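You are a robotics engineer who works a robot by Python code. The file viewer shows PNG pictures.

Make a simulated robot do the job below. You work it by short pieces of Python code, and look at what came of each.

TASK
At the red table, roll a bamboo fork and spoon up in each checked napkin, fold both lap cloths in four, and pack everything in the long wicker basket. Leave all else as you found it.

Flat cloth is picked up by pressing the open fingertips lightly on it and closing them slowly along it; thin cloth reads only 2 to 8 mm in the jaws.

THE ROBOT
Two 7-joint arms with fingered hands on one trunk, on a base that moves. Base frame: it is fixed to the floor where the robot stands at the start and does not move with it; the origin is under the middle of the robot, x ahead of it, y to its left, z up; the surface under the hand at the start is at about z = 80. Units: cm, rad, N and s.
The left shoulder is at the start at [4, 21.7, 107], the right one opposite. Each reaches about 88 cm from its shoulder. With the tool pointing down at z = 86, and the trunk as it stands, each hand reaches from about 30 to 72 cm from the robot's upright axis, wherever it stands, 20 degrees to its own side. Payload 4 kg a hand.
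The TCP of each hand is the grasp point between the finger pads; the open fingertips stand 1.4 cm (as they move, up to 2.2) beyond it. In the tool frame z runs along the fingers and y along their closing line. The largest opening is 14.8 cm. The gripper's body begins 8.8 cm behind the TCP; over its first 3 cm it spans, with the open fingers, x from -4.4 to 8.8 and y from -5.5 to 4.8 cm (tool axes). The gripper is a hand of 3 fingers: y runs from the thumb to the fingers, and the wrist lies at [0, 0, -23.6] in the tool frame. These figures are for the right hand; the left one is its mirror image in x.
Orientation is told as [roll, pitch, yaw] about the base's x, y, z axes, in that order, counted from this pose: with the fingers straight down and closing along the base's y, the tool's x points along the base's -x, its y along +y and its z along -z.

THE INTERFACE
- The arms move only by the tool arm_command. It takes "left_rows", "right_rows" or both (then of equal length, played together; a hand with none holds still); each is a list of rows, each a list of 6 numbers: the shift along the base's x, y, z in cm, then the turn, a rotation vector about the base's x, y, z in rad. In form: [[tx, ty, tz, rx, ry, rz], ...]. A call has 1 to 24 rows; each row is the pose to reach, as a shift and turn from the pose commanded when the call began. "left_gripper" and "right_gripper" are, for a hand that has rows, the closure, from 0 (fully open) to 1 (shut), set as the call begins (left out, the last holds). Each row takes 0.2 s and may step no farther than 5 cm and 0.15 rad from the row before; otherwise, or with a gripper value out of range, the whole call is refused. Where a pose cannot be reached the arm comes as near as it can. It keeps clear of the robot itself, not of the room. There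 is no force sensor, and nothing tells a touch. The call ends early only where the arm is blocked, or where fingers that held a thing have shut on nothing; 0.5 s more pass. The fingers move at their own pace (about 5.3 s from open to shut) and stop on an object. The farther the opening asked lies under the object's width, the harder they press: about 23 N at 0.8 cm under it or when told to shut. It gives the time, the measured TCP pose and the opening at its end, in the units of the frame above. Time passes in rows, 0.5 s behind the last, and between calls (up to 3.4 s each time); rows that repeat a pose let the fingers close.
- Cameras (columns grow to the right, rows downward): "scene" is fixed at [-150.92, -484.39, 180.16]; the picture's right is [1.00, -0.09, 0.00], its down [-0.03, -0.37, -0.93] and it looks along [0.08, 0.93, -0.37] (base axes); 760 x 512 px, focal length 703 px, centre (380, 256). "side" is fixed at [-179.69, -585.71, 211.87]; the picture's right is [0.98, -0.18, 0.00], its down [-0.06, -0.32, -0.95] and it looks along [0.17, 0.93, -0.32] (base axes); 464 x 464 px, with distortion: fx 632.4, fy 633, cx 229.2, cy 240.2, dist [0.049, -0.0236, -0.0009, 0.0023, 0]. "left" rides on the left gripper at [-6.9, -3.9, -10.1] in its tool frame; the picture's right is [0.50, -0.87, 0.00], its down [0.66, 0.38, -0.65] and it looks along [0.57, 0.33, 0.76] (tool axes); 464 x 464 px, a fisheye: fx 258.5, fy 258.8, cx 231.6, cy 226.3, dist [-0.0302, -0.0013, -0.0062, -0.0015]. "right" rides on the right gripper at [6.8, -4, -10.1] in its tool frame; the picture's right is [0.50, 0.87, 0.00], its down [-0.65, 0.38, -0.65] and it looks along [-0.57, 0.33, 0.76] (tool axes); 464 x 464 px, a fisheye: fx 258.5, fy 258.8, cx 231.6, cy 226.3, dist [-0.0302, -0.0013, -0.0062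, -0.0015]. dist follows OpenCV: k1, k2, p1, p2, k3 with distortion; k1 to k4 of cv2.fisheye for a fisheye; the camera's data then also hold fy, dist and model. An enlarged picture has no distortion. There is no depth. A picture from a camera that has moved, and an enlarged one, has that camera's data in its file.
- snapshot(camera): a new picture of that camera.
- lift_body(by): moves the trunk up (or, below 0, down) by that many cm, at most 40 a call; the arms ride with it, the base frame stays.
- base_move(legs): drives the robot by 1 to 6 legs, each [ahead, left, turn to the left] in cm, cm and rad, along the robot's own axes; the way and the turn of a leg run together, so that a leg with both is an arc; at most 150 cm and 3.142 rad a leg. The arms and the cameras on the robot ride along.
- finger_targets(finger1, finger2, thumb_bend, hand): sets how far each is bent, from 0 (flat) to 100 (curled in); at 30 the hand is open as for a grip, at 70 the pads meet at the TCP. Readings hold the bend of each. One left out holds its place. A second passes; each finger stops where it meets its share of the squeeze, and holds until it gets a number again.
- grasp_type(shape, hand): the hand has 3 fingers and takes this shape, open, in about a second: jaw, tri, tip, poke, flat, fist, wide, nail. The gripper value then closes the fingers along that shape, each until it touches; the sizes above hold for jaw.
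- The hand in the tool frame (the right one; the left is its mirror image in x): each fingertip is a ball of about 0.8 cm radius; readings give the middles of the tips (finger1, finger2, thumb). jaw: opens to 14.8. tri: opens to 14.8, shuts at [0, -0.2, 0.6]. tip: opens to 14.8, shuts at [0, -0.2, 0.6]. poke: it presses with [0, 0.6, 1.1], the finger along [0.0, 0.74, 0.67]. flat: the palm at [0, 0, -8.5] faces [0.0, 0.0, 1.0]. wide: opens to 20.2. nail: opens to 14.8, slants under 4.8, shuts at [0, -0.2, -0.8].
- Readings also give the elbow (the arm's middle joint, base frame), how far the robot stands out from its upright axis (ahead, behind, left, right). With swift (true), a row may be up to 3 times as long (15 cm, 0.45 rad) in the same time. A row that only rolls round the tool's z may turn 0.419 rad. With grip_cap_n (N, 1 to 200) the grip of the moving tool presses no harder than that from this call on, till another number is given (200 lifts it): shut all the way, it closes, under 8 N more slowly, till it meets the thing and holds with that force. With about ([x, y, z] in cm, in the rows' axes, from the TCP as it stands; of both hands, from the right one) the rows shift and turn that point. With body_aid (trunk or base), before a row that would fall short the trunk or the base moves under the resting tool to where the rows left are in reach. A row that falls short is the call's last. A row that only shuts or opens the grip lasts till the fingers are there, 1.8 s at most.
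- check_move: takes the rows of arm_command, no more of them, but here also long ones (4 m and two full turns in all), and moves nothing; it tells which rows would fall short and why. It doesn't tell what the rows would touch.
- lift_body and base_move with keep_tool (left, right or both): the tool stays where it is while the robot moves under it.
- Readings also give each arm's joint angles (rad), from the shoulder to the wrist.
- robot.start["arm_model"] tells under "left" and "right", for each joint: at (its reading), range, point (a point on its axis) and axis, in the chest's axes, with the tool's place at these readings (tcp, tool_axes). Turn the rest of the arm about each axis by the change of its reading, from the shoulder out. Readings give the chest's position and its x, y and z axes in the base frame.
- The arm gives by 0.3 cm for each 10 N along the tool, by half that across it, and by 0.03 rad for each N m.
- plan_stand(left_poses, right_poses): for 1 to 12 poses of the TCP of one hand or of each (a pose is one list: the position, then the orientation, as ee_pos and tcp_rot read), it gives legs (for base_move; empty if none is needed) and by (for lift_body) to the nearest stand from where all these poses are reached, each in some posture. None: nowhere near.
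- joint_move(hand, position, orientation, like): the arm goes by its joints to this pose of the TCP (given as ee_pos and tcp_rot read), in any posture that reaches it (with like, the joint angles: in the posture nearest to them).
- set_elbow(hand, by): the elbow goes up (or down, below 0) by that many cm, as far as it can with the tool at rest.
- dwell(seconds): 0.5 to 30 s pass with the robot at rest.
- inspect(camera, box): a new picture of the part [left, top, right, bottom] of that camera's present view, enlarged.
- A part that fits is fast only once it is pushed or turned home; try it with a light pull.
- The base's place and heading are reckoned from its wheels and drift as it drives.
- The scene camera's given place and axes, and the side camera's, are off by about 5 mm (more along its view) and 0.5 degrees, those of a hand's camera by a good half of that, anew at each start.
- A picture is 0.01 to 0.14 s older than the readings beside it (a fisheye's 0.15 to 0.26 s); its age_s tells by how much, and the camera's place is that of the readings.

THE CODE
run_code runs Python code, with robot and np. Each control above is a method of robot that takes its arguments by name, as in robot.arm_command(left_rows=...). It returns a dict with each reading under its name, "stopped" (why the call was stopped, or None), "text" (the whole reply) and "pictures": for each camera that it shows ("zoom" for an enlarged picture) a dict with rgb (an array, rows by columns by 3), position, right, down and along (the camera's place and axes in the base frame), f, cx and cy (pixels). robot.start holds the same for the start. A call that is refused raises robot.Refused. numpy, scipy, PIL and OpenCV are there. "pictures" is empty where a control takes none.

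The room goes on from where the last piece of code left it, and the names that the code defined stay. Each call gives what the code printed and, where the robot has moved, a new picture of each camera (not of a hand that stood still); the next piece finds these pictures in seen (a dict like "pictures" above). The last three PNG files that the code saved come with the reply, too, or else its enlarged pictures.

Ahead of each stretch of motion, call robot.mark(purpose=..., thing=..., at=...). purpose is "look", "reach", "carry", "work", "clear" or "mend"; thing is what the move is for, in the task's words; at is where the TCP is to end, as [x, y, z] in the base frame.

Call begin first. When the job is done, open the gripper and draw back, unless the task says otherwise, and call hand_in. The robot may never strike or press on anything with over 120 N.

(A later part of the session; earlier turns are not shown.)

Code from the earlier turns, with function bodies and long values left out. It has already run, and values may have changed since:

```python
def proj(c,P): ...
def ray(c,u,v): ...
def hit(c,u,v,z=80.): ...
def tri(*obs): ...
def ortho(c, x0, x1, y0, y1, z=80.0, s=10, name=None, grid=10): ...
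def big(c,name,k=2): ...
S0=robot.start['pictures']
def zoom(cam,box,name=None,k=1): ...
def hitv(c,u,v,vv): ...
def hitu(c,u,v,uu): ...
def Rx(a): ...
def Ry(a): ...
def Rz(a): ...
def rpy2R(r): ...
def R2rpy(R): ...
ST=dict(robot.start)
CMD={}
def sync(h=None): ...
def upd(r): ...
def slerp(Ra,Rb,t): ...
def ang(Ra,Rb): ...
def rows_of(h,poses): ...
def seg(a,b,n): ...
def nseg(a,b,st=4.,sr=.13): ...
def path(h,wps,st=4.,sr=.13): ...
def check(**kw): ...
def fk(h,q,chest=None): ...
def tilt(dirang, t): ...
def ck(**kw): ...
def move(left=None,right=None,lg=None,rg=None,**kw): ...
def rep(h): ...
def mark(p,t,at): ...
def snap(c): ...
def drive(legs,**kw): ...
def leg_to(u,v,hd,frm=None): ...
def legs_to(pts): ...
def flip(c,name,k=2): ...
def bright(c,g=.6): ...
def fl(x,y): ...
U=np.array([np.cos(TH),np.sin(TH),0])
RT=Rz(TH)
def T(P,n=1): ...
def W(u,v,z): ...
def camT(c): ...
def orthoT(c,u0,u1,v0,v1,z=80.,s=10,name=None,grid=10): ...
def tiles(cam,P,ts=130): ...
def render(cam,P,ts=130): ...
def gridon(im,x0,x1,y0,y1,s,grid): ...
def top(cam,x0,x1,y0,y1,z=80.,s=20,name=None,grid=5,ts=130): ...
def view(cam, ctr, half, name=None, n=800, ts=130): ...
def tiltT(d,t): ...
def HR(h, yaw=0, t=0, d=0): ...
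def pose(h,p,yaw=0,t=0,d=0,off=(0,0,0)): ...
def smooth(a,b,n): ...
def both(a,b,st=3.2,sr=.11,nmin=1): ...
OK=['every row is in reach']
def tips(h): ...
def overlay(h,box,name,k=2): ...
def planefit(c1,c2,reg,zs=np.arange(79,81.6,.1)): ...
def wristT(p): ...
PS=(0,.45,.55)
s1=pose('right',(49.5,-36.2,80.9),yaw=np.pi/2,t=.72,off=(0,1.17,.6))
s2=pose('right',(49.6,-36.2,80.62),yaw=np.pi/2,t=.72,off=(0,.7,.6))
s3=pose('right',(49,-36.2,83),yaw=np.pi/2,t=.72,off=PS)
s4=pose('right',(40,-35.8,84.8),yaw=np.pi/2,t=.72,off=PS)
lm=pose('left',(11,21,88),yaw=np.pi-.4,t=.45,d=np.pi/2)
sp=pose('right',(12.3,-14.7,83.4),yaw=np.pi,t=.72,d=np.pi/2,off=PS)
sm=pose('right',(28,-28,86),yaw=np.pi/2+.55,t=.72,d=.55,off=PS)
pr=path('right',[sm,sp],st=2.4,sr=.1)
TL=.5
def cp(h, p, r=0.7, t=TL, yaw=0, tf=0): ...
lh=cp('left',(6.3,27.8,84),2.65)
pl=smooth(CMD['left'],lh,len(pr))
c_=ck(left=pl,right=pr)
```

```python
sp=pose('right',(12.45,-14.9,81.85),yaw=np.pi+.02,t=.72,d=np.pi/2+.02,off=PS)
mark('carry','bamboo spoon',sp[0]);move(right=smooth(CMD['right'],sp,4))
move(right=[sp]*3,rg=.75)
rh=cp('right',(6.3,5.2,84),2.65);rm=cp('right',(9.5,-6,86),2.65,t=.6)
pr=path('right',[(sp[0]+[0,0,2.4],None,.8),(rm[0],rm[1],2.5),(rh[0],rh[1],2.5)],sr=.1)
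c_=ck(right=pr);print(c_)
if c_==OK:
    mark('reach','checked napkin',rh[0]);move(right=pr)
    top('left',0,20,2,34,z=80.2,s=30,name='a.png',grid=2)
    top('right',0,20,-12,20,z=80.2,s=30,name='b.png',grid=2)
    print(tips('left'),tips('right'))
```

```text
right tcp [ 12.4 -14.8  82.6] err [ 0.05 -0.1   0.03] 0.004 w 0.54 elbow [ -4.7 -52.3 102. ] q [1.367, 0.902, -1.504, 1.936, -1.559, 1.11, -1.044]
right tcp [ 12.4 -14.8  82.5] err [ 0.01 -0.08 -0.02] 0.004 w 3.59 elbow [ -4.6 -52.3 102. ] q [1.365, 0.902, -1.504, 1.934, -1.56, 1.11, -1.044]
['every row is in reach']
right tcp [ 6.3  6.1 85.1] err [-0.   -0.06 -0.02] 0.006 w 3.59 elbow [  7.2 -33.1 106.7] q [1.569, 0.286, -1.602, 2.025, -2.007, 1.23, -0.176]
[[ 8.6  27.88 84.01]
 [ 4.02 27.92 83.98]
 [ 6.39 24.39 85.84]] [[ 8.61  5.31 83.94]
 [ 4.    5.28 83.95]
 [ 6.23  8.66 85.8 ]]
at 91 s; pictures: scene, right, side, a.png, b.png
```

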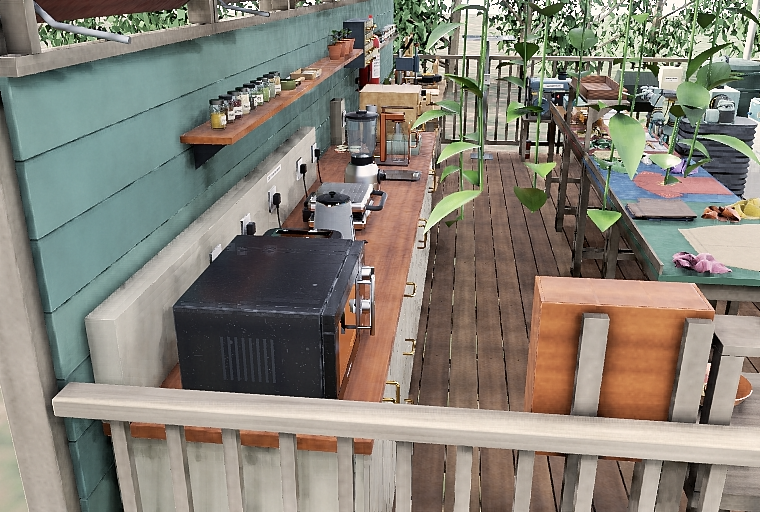

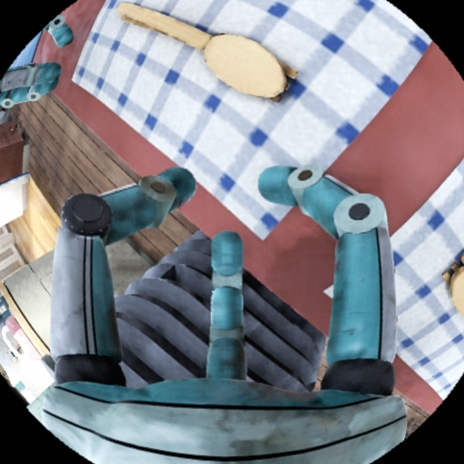

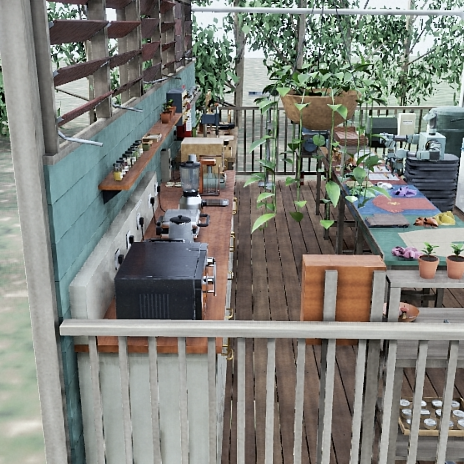

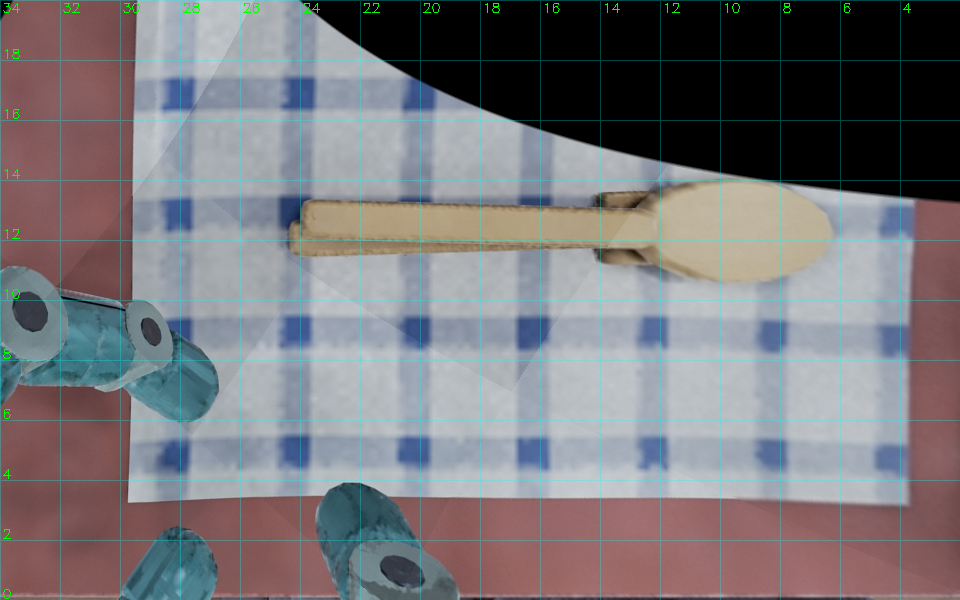

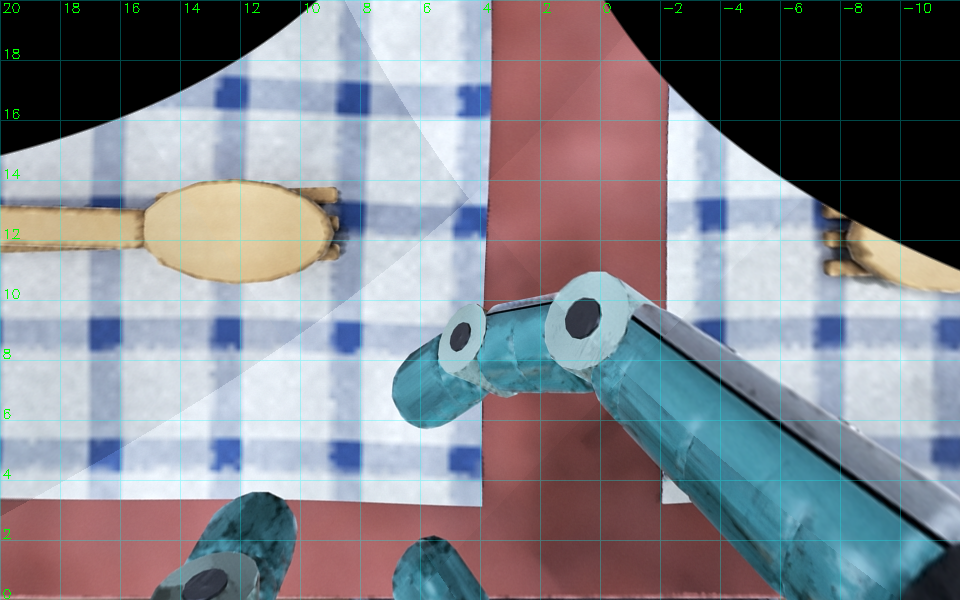

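```python
def pinch2(spec,r0=2.65,zc=80.8,cap=15,n=7,**kw):
    # spec: hand -> (x of the pair's middle when open, y, shift in x while closing)
    dn={};cl={}
    for h,(x,y,dx) in spec.items():
        a=cp(h,(x,y,zc),r0,**kw);dn[h]=path(h,[(a[0]+[0,0,.8],a[1],1.6),(a[0],a[1],.45)])
        cl[h]=[cp(h,(x+dx*s,y,zc),r0+(.7-r0)*s,**kw) for s in np.arange(1,n+1)/n];cl[h]+=[cl[h][-1]]*2
    move(**dn)
    for h in spec: print(h,tips(h))
    move(**cl,**{h[0]+'g':1 for h in spec},grip_cap_n=cap)
    for h in spec: print(h,tips(h))
mark('reach','checked napkin',W(7.7,5.6,81.5))
pinch2({'left':(6.1,27.9,1.6),'right':(6.1,5.6,1.6)})
zoom('left',[130,90,340,300],'a.png',1.8);zoom('right',[130,90,340,300],'b.png',1.8)
```

```text
left tcp [ 6.2 27.2 82.1] err [-0.09 -0.15  0.15] 0.005 w 3.59 elbow [-17.3  53.5 106.5] q [1.587, 1.389, -1.726, 2.046, -1.595, 1.353, -1.381]
right tcp [ 6.1  6.6 82.1] err [ 0.02 -0.11  0.1 ] 0.007 w 3.62 elbow [  7.2 -32.7 104.5] q [1.513, 0.272, -1.642, 2.014, -2.075, 1.196, -0.155]
left [[ 8.41 27.96 81.02]
 [ 3.93 27.96 81.02]
 [ 6.2  24.52 82.83]]
right [[ 8.37  5.84 80.99]
 [ 3.86  5.87 80.84]
 [ 5.99  9.1  82.72]]
left tcp [ 7.7 28.  81.7] err [-0.01 -0.09  0.17] 0.008 w 0.0 elbow [-16.3  53.2 106.4] q [1.573, 1.361, -1.724, 1.969, -1.574, 1.363, -1.442]
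right tcp [ 7.5  5.8 81.7] err [ 0.11 -0.19  0.22] 0.01 w 0.0 elbow [  6.9 -33.6 104.3] q [1.506, 0.297, -1.644, 1.972, -2.035, 1.182, -0.229]
left [[ 8.3  28.01 81.02]
 [ 6.78 27.69 81.  ]
 [ 7.73 27.1  81.38]]
right [[ 8.09  5.87 80.98]
 [ 6.55  5.95 80.99]
 [ 7.52  6.64 81.29]]
at 94 s; pictures: scene, right, left, side, a.png, b.png
```

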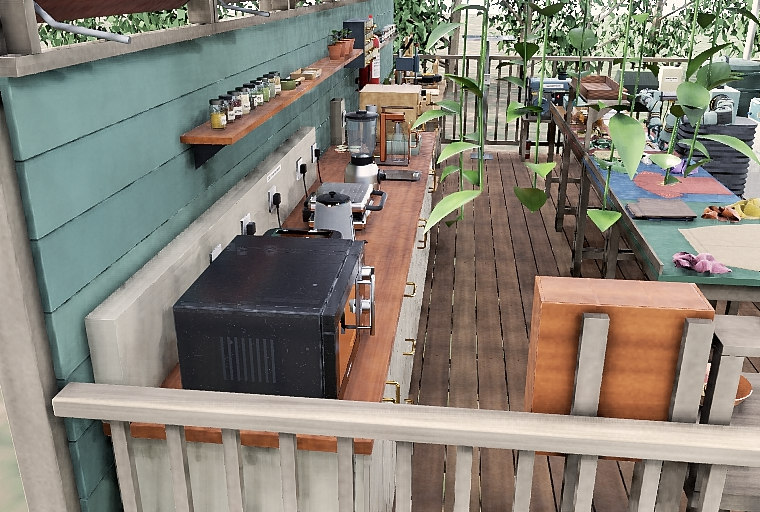

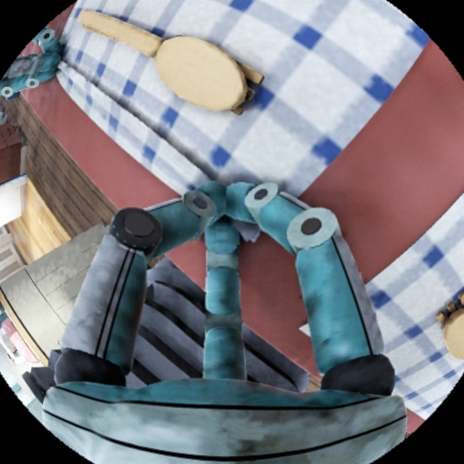

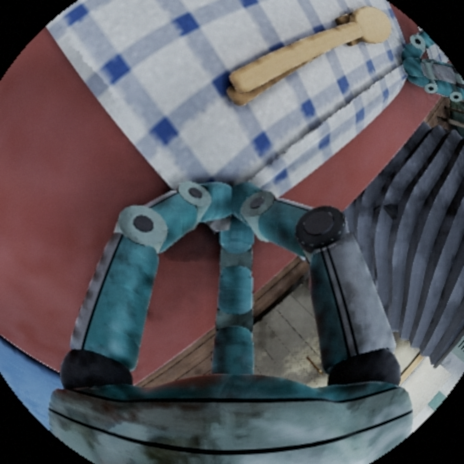

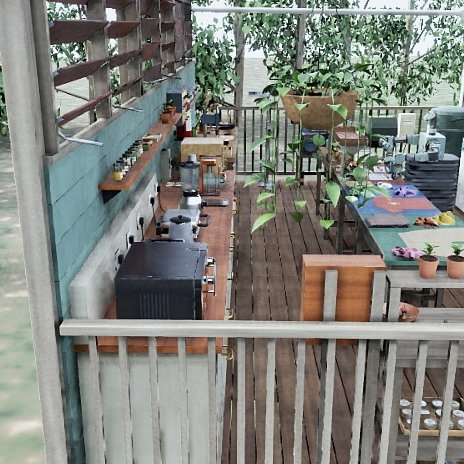

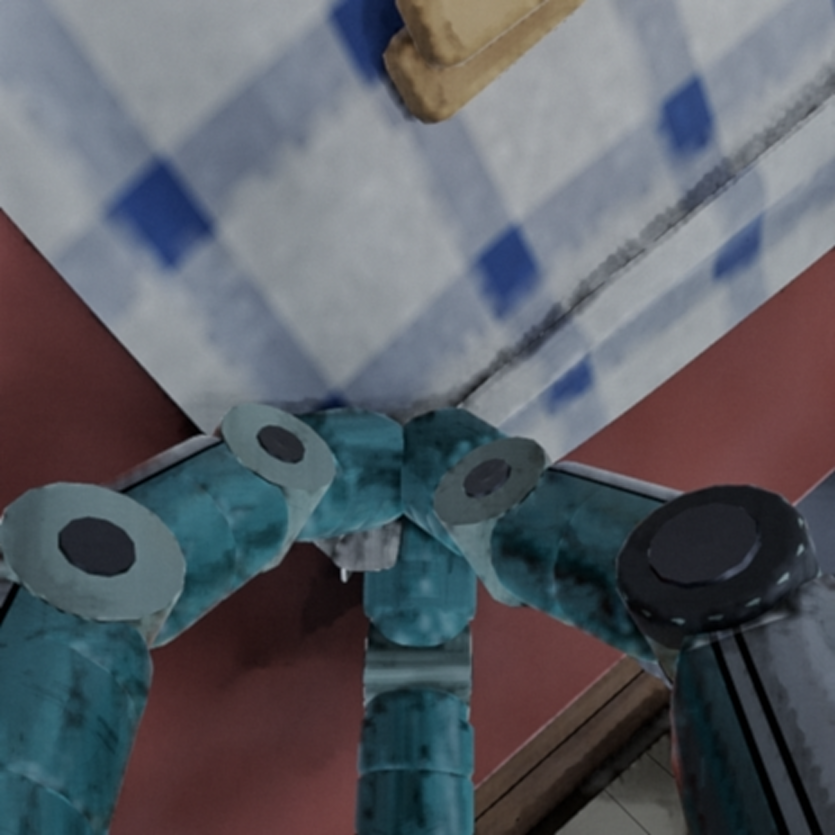

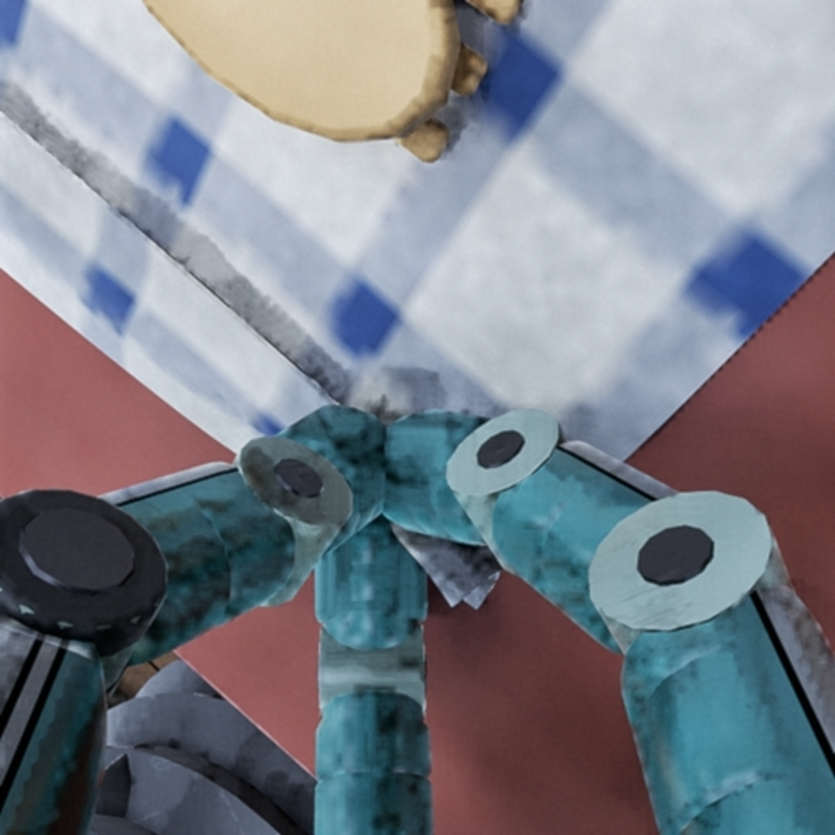

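```python
def arc2(pts,ys,st=1.0,**kw):
    return {h:path(h,[(*cp(h,(x,y,z),.7,**kw),st) for x,z in pts]) for h,y in ys.items()}
ys={'left':27.9,'right':5.6}
mark('work','checked napkin',W(12,5.6,85))
move(**arc2([(7.9,82.4),(9.2,84),(11.2,84.8)],ys))
print(tips('left'),tips('right'))
zoom('left',[100,0,460,300],'a.png',1.8);zoom('right',[0,0,360,300],'b.png',1.8);zoom('side',[360,150,420,200],'c.png',1.8)
```

```text
left tcp [11.2 28.  85.4] err [-0.02 -0.09 -0.07] 0.007 w 0.0 elbow [-13.6  52.3 107.4] q [1.637, 1.286, -1.674, 1.855, -1.566, 1.496, -1.487]
right tcp [11.2  5.7 85.5] err [-0.02 -0.04  0.01] 0.006 w 0.0 elbow [  7.1 -33.5 106.9] q [1.574, 0.293, -1.595, 1.854, -1.894, 1.227, -0.384]
[[11.7  27.92 84.8 ]
 [10.29 27.69 84.76]
 [11.24 27.1  85.14]] [[11.75  5.75 84.77]
 [10.21  5.69 84.68]
 [11.22  6.51 85.19]]
at 97 s; pictures: scene, right, left, side, a.png, b.png, c.png
```

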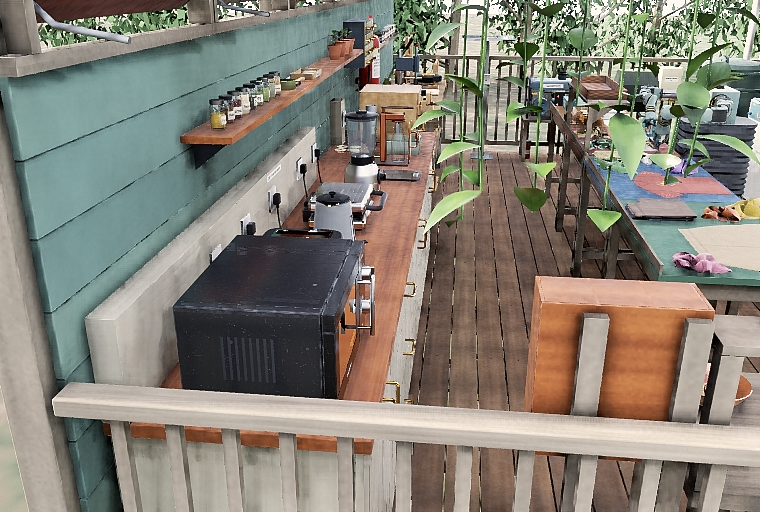

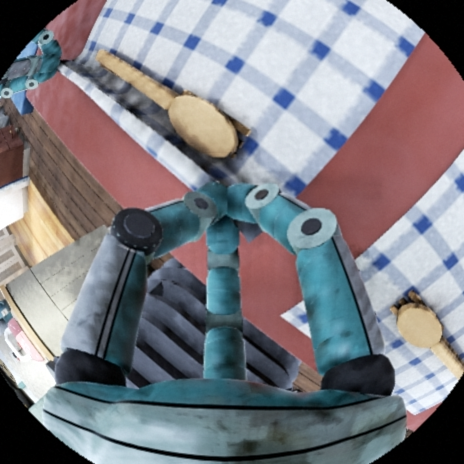

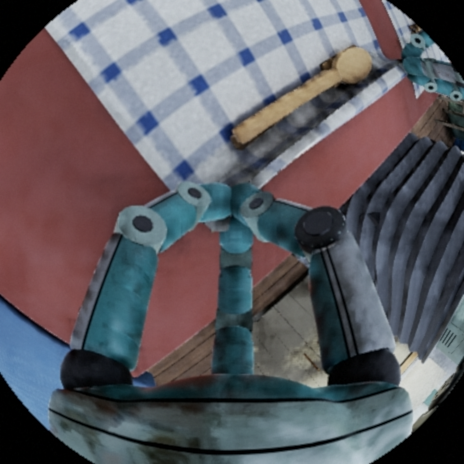

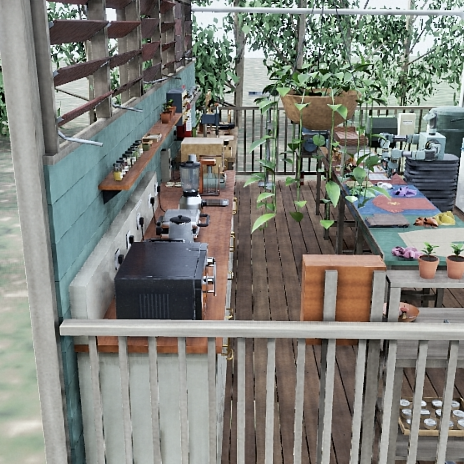

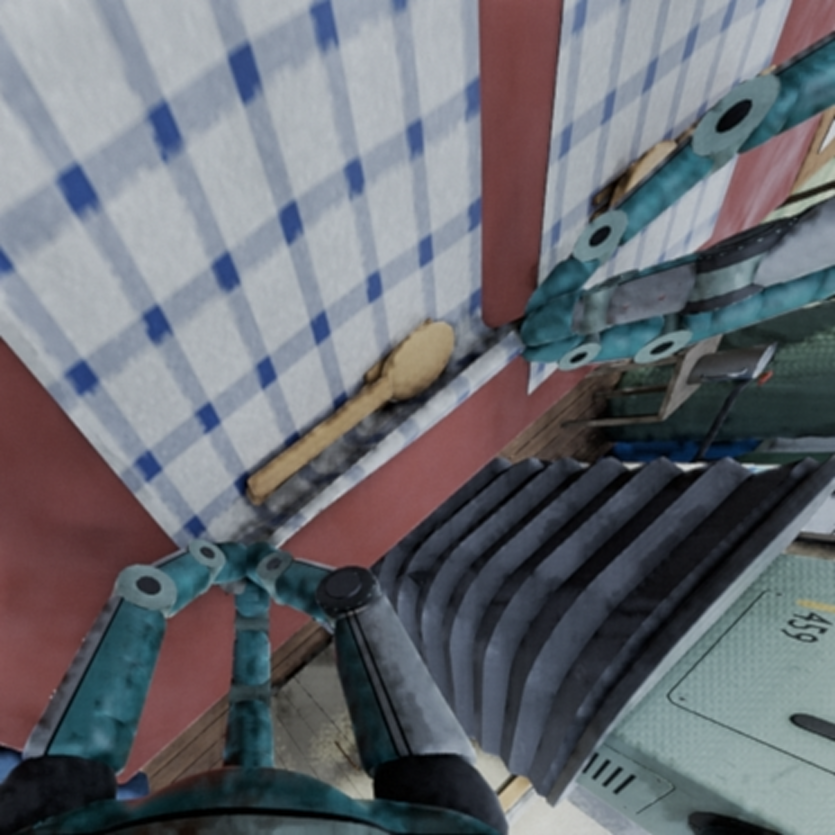

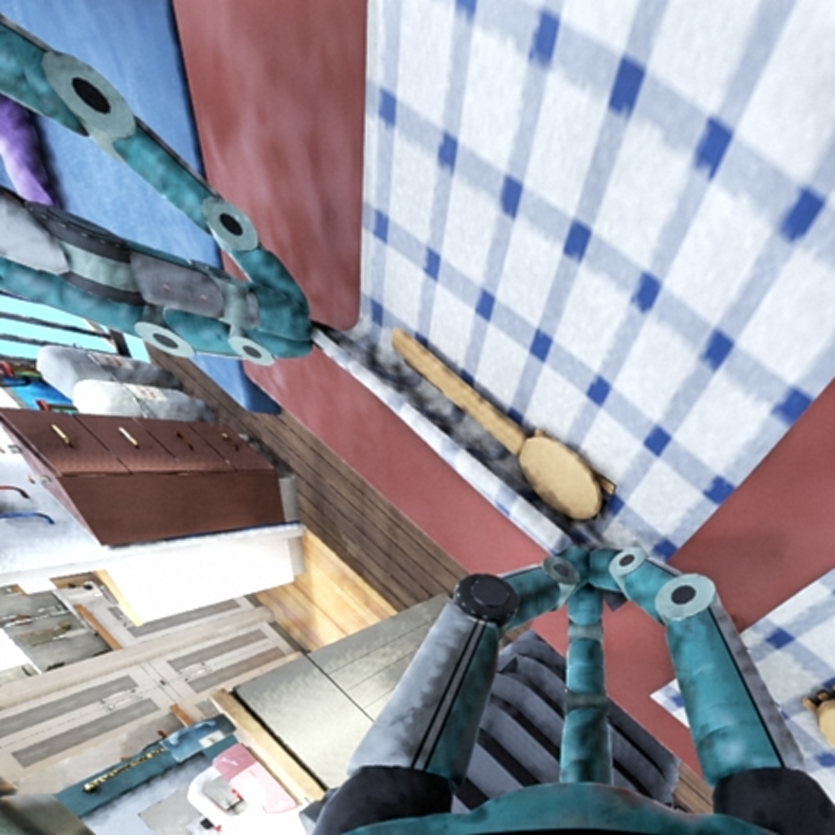

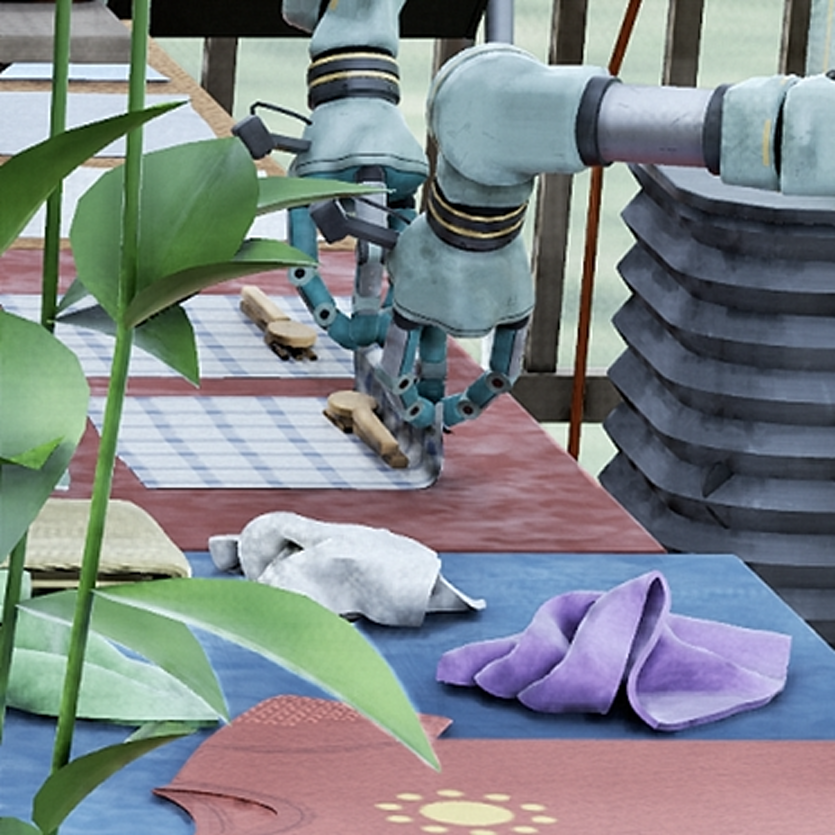

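```python
top('left',4,24,2,34,z=81.5,s=28,name='a.png',grid=2)
def side(ctr,half=9,name='c.png',cam='side',k=1.9):
    c=S0[cam];u,v=proj(c,W(*ctr)+SOFF[cam]);s=c['f']/np.linalg.norm(W(*ctr)-c['position'])*half
    s=max(s,12);return zoom(cam,[int(u-s),int(v-s),int(u+s)+1,int(v+s)+1],name,k)
SOFF={'side':np.zeros(3),'scene':np.zeros(3)}
print(proj(S0['side'],W(11.2,27.9,84.8)),'seen',360+438/835*60,145+418/835*60)
for cam in('side',):
    p=np.array([360+438/835*60,145+418/835*60]);q=W(11.2,27.9,84.8);d=ray(S0[cam],*p);c0=S0[cam]['position'];SOFF[cam]=c0+d*((q-c0)@d)-q;print(SOFF)
side((13,29,82),12)
```

```text
[382.77989799 173.43674758] seen 391.47305389221555 175.03592814371257
{'side': array([ 6.73227324, -3.38010797, -0.98471588]), 'scene': array([0., 0., 0.])}
at 97 s; pictures: a.png, c.png
```

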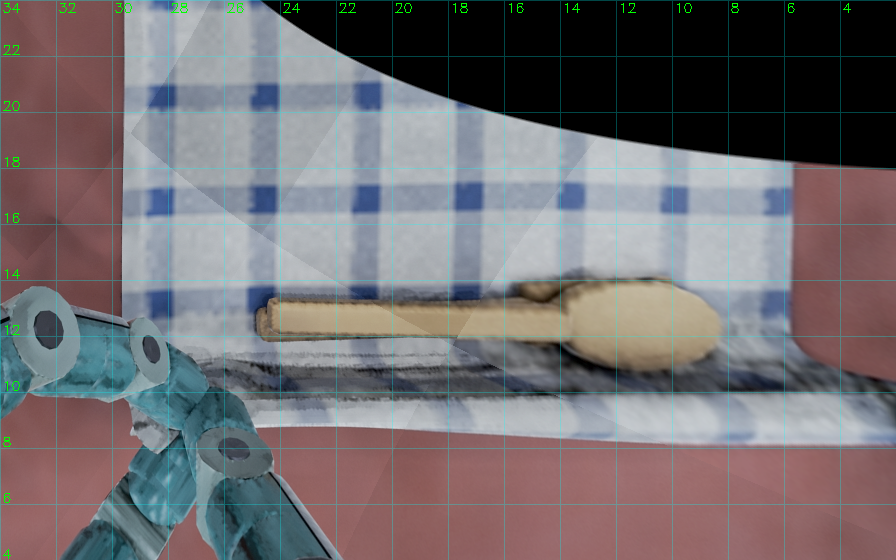

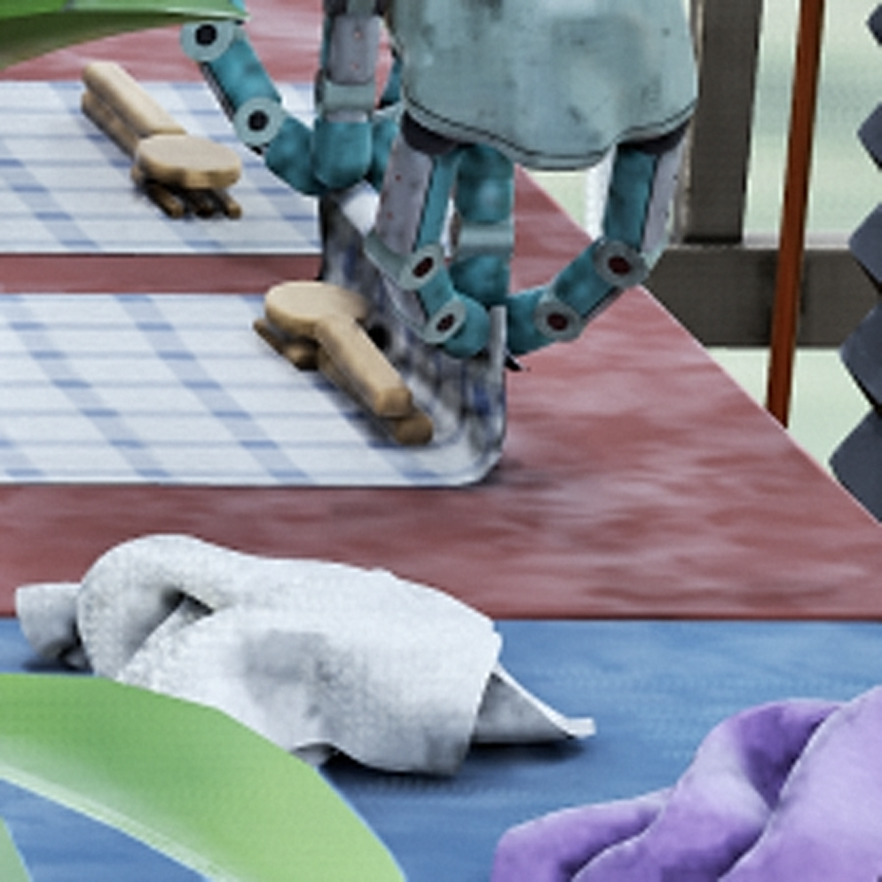

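```python
def arc3(pts,ys,st=1.0,sr=.09,**kw):
    return {h:path(h,[(*cp(h,(x,y,z),.7,tf=tf,**kw),st) for x,z,tf in pts],sr=sr) for h,y in ys.items()}
A=arc3([(12.7,84.4,-.18),(13.7,83.5,-.35),(13.9,83.0,-.42)],ys);print(ck(**A))
mark('work','checked napkin',W(13.9,5.6,83.7));move(**A)
side((13,29,82),12,'a.png')
move(left=[CMD['left']]*4,right=[CMD['right']]*4,lg=.8,rg=.8)
side((13,29,82),12,'b.png')
top('left',4,24,2,34,z=81.5,s=28,name='c.png',grid=2)
```

```text
['every row is in reach']
left tcp [14.2 28.  83.6] err [-0.03 -0.09 -0.05] 0.004 w 0.0 elbow [ -4.1  46.5 107.3] q [1.62, 0.977, -1.799, 1.34, -1.511, 1.93, -1.763]
right tcp [14.2  5.7 83.7] err [ 0.01 -0.07  0.05] 0.006 w 0.0 elbow [  7.7 -29.4 103.8] q [1.489, 0.182, -1.571, 1.328, -1.492, 1.496, -0.883]
left tcp [14.1 27.9 83.6] err [ 0.02 -0.07 -0.04] 0.003 w 3.08 elbow [ -4.1  46.5 107.3] q [1.62, 0.979, -1.798, 1.347, -1.513, 1.929, -1.758]
right tcp [14.2  5.7 83.6] err [-0.   -0.03  0.01] 0.007 w 2.92 elbow [  7.7 -29.4 103.8] q [1.489, 0.183, -1.571, 1.33, -1.494, 1.496, -0.883]
at 101 s; pictures: scene, right, left, side, a.png, b.png, c.png
```

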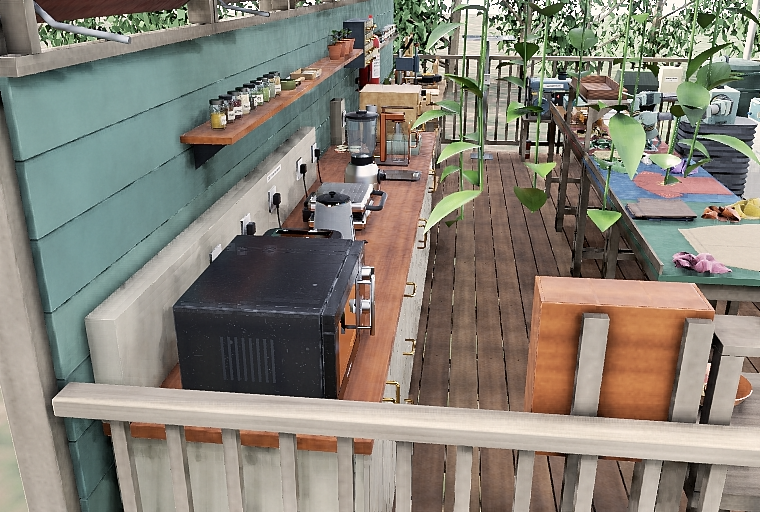

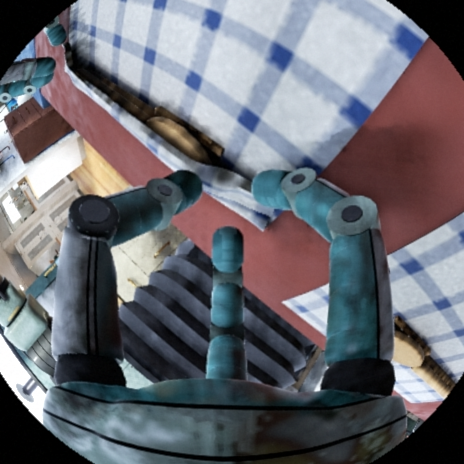

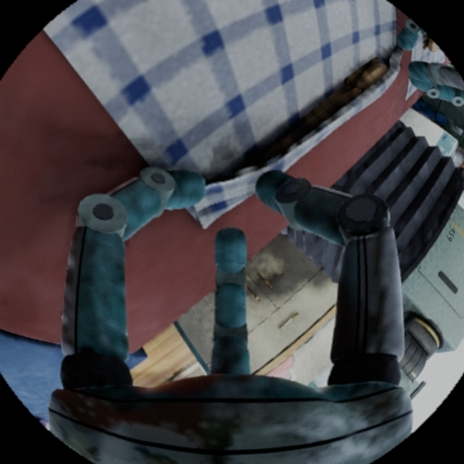

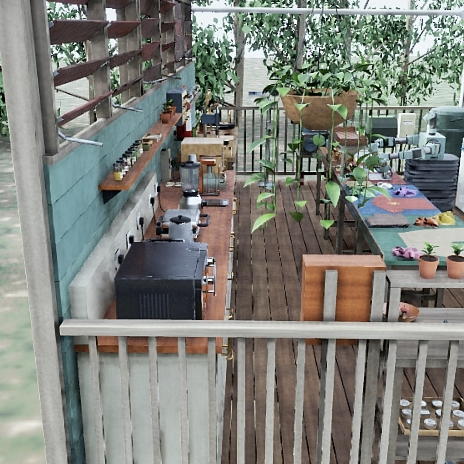

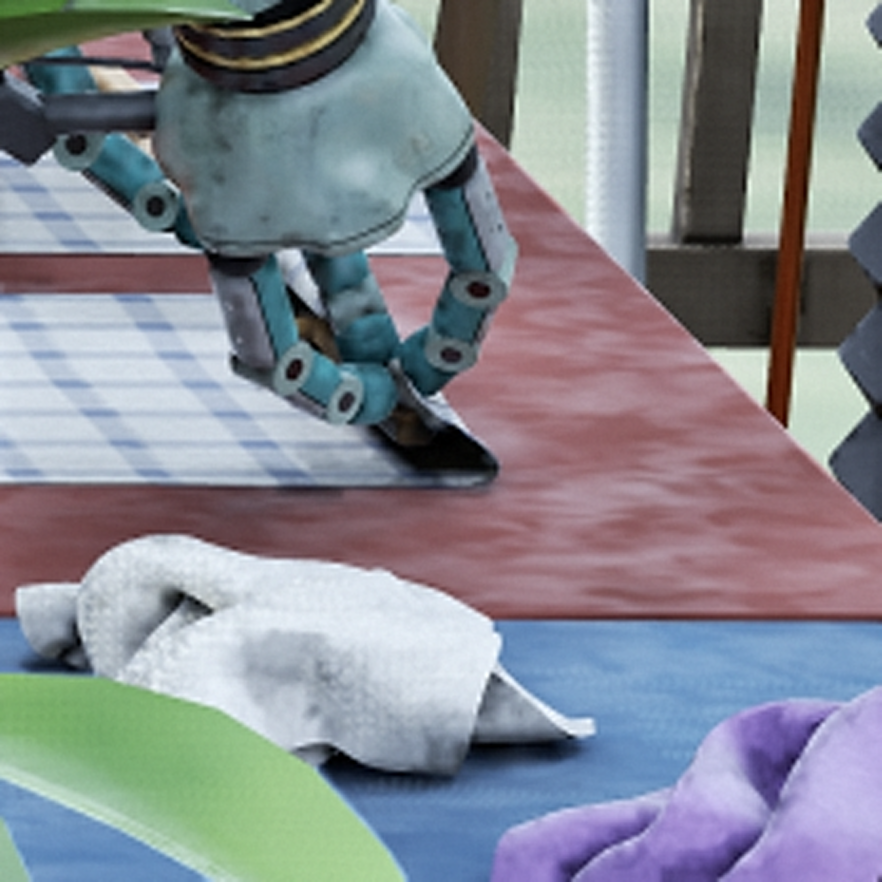

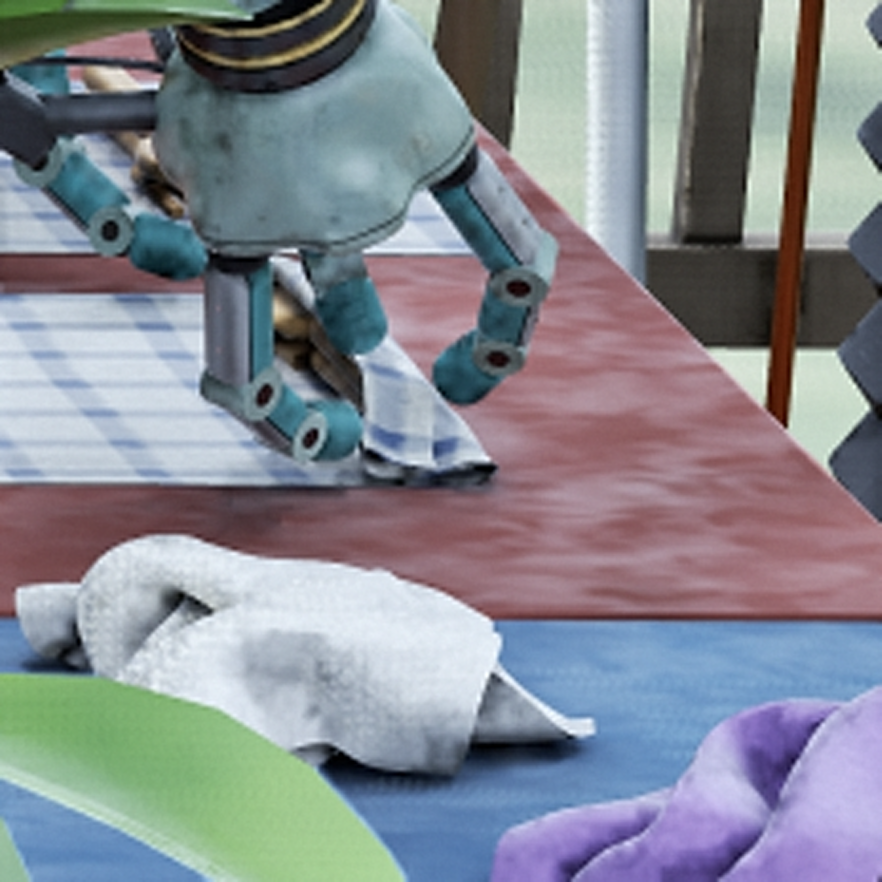

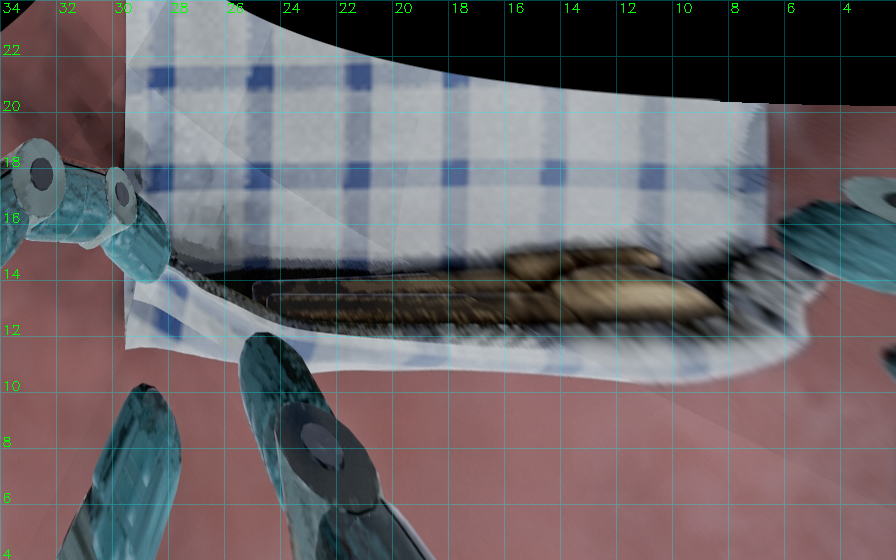

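```python
A={h:path(h,[(CMD[h][0]+[0,0,2.2]+U*1.0,None,1.2),(*cp(h,(27.3,y,83.6),2.5),2.4)],sr=.08) for h,y in ys.items()};print(ck(**A))
mark('reach','checked napkin',A['right'][-1][0]);move(**A,lg=.77,rg=.77)
top('left',8,34,2,36,z=80.2,s=28,name='a.png',grid=2);top('right',8,34,-2,32,z=80.2,s=28,name='b.png',grid=2)
side((22,29,90),22,'c.png')
```

```text
['every row is in reach']
left tcp [27.3 27.1 84.7] err [-0.02 -0.    0.  ] 0.008 w 3.46 elbow [ -0.3  42.8 107.6] q [1.62, 0.834, -1.717, 1.087, -1.496, 1.646, -1.869]
right tcp [27.3  6.4 84.7] err [ 0.03 -0.02  0.01] 0.006 w 3.32 elbow [  8.1 -25.4 106.3] q [1.562, 0.072, -1.597, 1.026, -1.63, 1.36, -1.1]
at 103 s; pictures: scene, right, left, side, a.png, b.png, c.png
```

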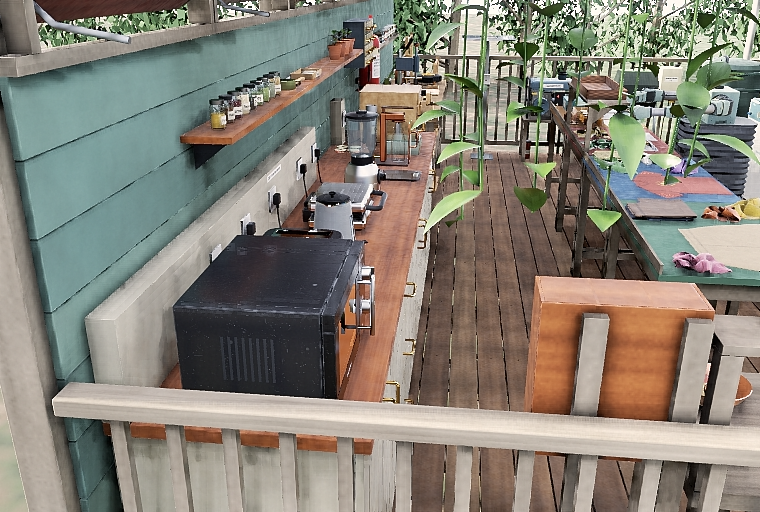

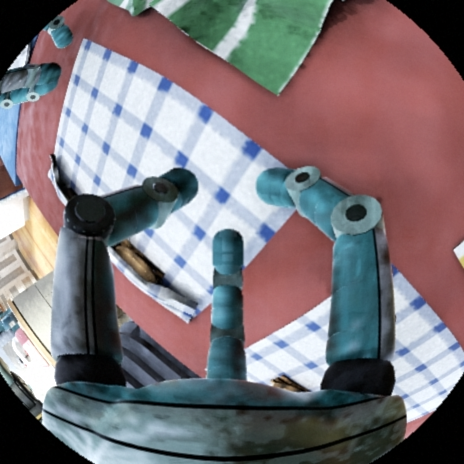

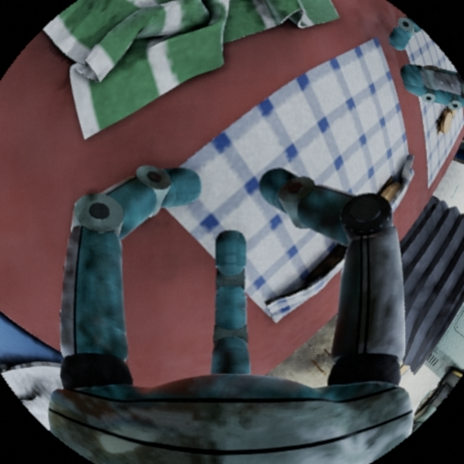

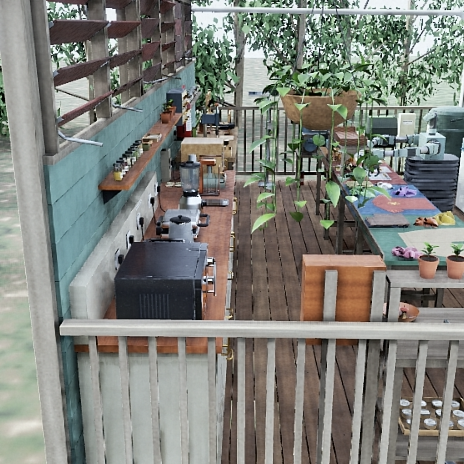

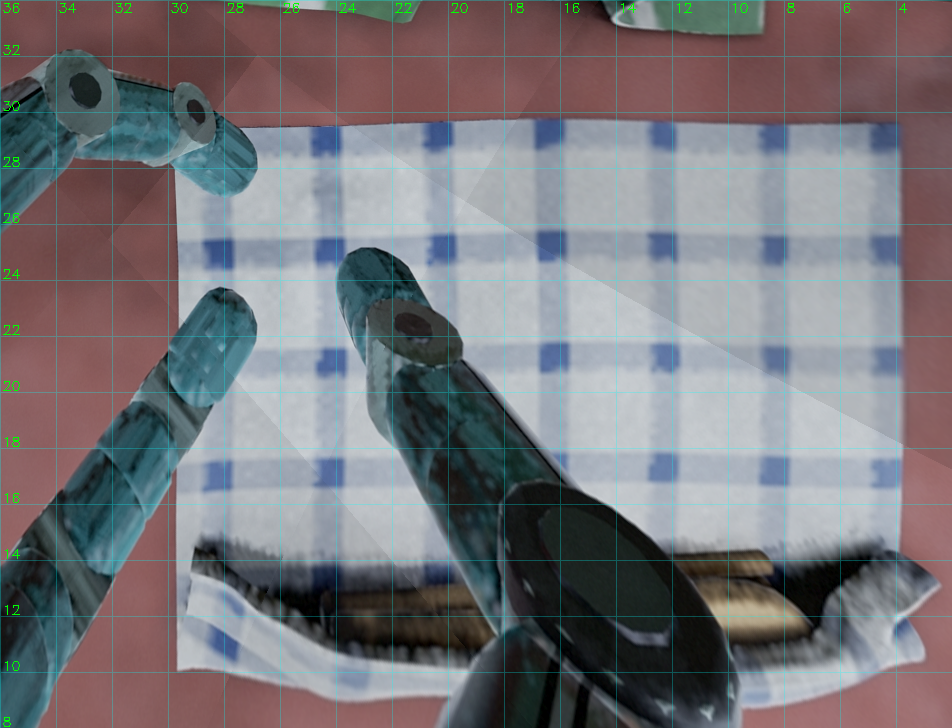

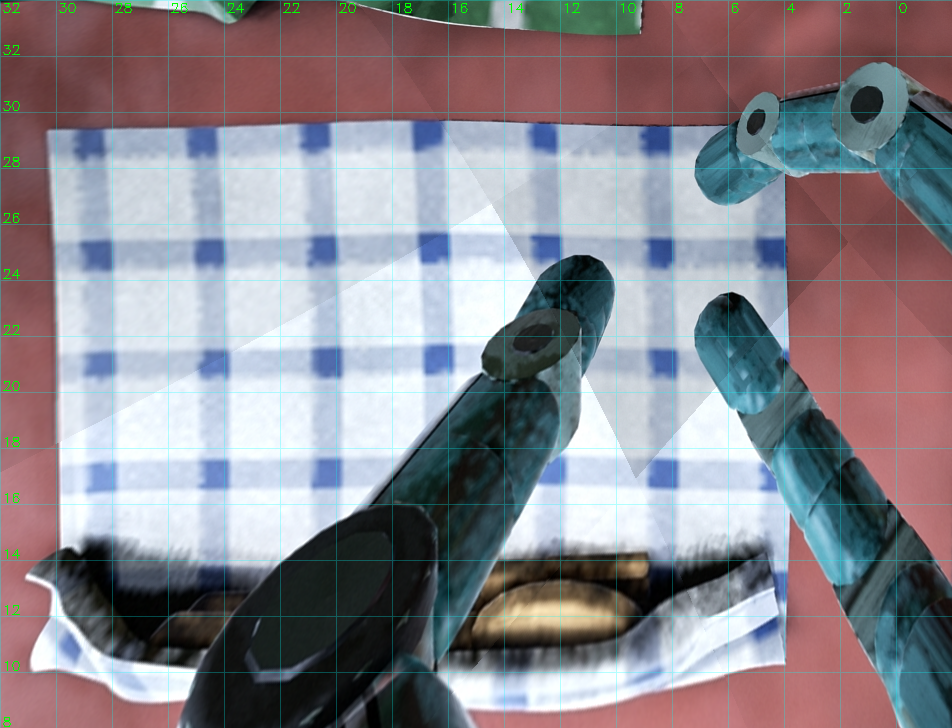

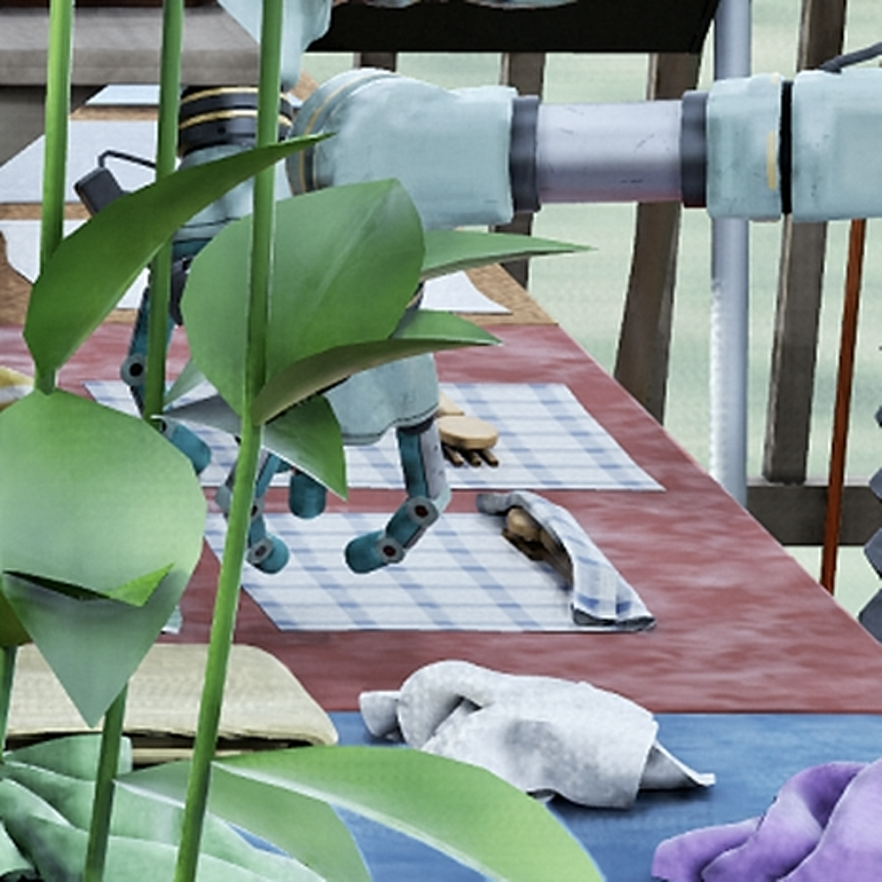

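```python
ys={'left':28.0,'right':5.7}
mark('reach','checked napkin',W(25.5,5.7,81.5))
pinch2({h:(26.9,y,-1.45) for h,y in ys.items()},r0=2.5)
A=arc2([(25.4,82),(24.8,84.3),(22.4,88.2),(18.3,91),(14.4,91.7),(10.3,90.7),(7.4,88.2)],ys,st=1.7);print(ck(**A))
mark('work','checked napkin',A['right'][-1][0]);move(**A);print(tips('left'),tips('right'))
side((13,29,85),13,'c.png');view('left',(13,17,82),14,'a.png')
```

```text
left tcp [26.9 27.3 82.1] err [-0.03 -0.09  0.15] 0.006 w 3.48 elbow [ -0.6  43.1 106.2] q [1.566, 0.845, -1.705, 1.101, -1.489, 1.59, -1.861]
right tcp [26.9  6.6 82.1] err [-0.04 -0.04  0.15] 0.003 w 3.35 elbow [  8.  -25.5 104.7] q [1.517, 0.073, -1.606, 1.038, -1.646, 1.312, -1.082]
left [[29.13 28.14 81.08]
 [24.66 28.07 80.95]
 [26.91 24.79 82.68]]
right [[29.03  5.77 80.99]
 [24.8   5.78 81.04]
 [26.85  9.04 82.78]]
left tcp [25.5 28.  81.8] err [-0.07  0.03  0.27] 0.006 w 0.0 elbow [ -1.8  44.4 106.1] q [1.559, 0.895, -1.702, 1.173, -1.492, 1.567, -1.838]
right tcp [25.5  5.7 81.7] err [-0.05  0.02  0.24] 0.004 w 0.0 elbow [  7.9 -27.4 104.4] q [1.511, 0.129, -1.609, 1.155, -1.67, 1.279, -1.005]
left [[26.29 27.77 81.03]
 [24.9  27.85 81.  ]
 [25.52 27.   81.41]]
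right [[26.35  5.94 81.02]
 [24.9   5.74 80.9 ]
 [25.48  6.58 81.26]]
['every row is in reach']
left tcp [ 7.4 28.  88.9] err [ 0.01 -0.05 -0.  ] 0.007 w 0.0 elbow [-16.7  53.3 108. ] q [1.719, 1.374, -1.644, 1.99, -1.581, 1.593, -1.445]
right tcp [ 7.4  5.8 88.9] err [ 0.01 -0.05 -0.  ] 0.003 w 0.0 elbow [  6.9 -33.5 109.8] q [1.656, 0.297, -1.576, 1.988, -1.887, 1.244, -0.236]
[[ 8.14 27.84 88.16]
 [ 6.75 27.92 88.14]
 [ 7.37 27.06 88.54]] [[ 8.22  6.   88.18]
 [ 6.77  5.8  88.06]
 [ 7.34  6.63 88.41]]
at 111 s; pictures: scene, right, left, side, c.png, a.png
```

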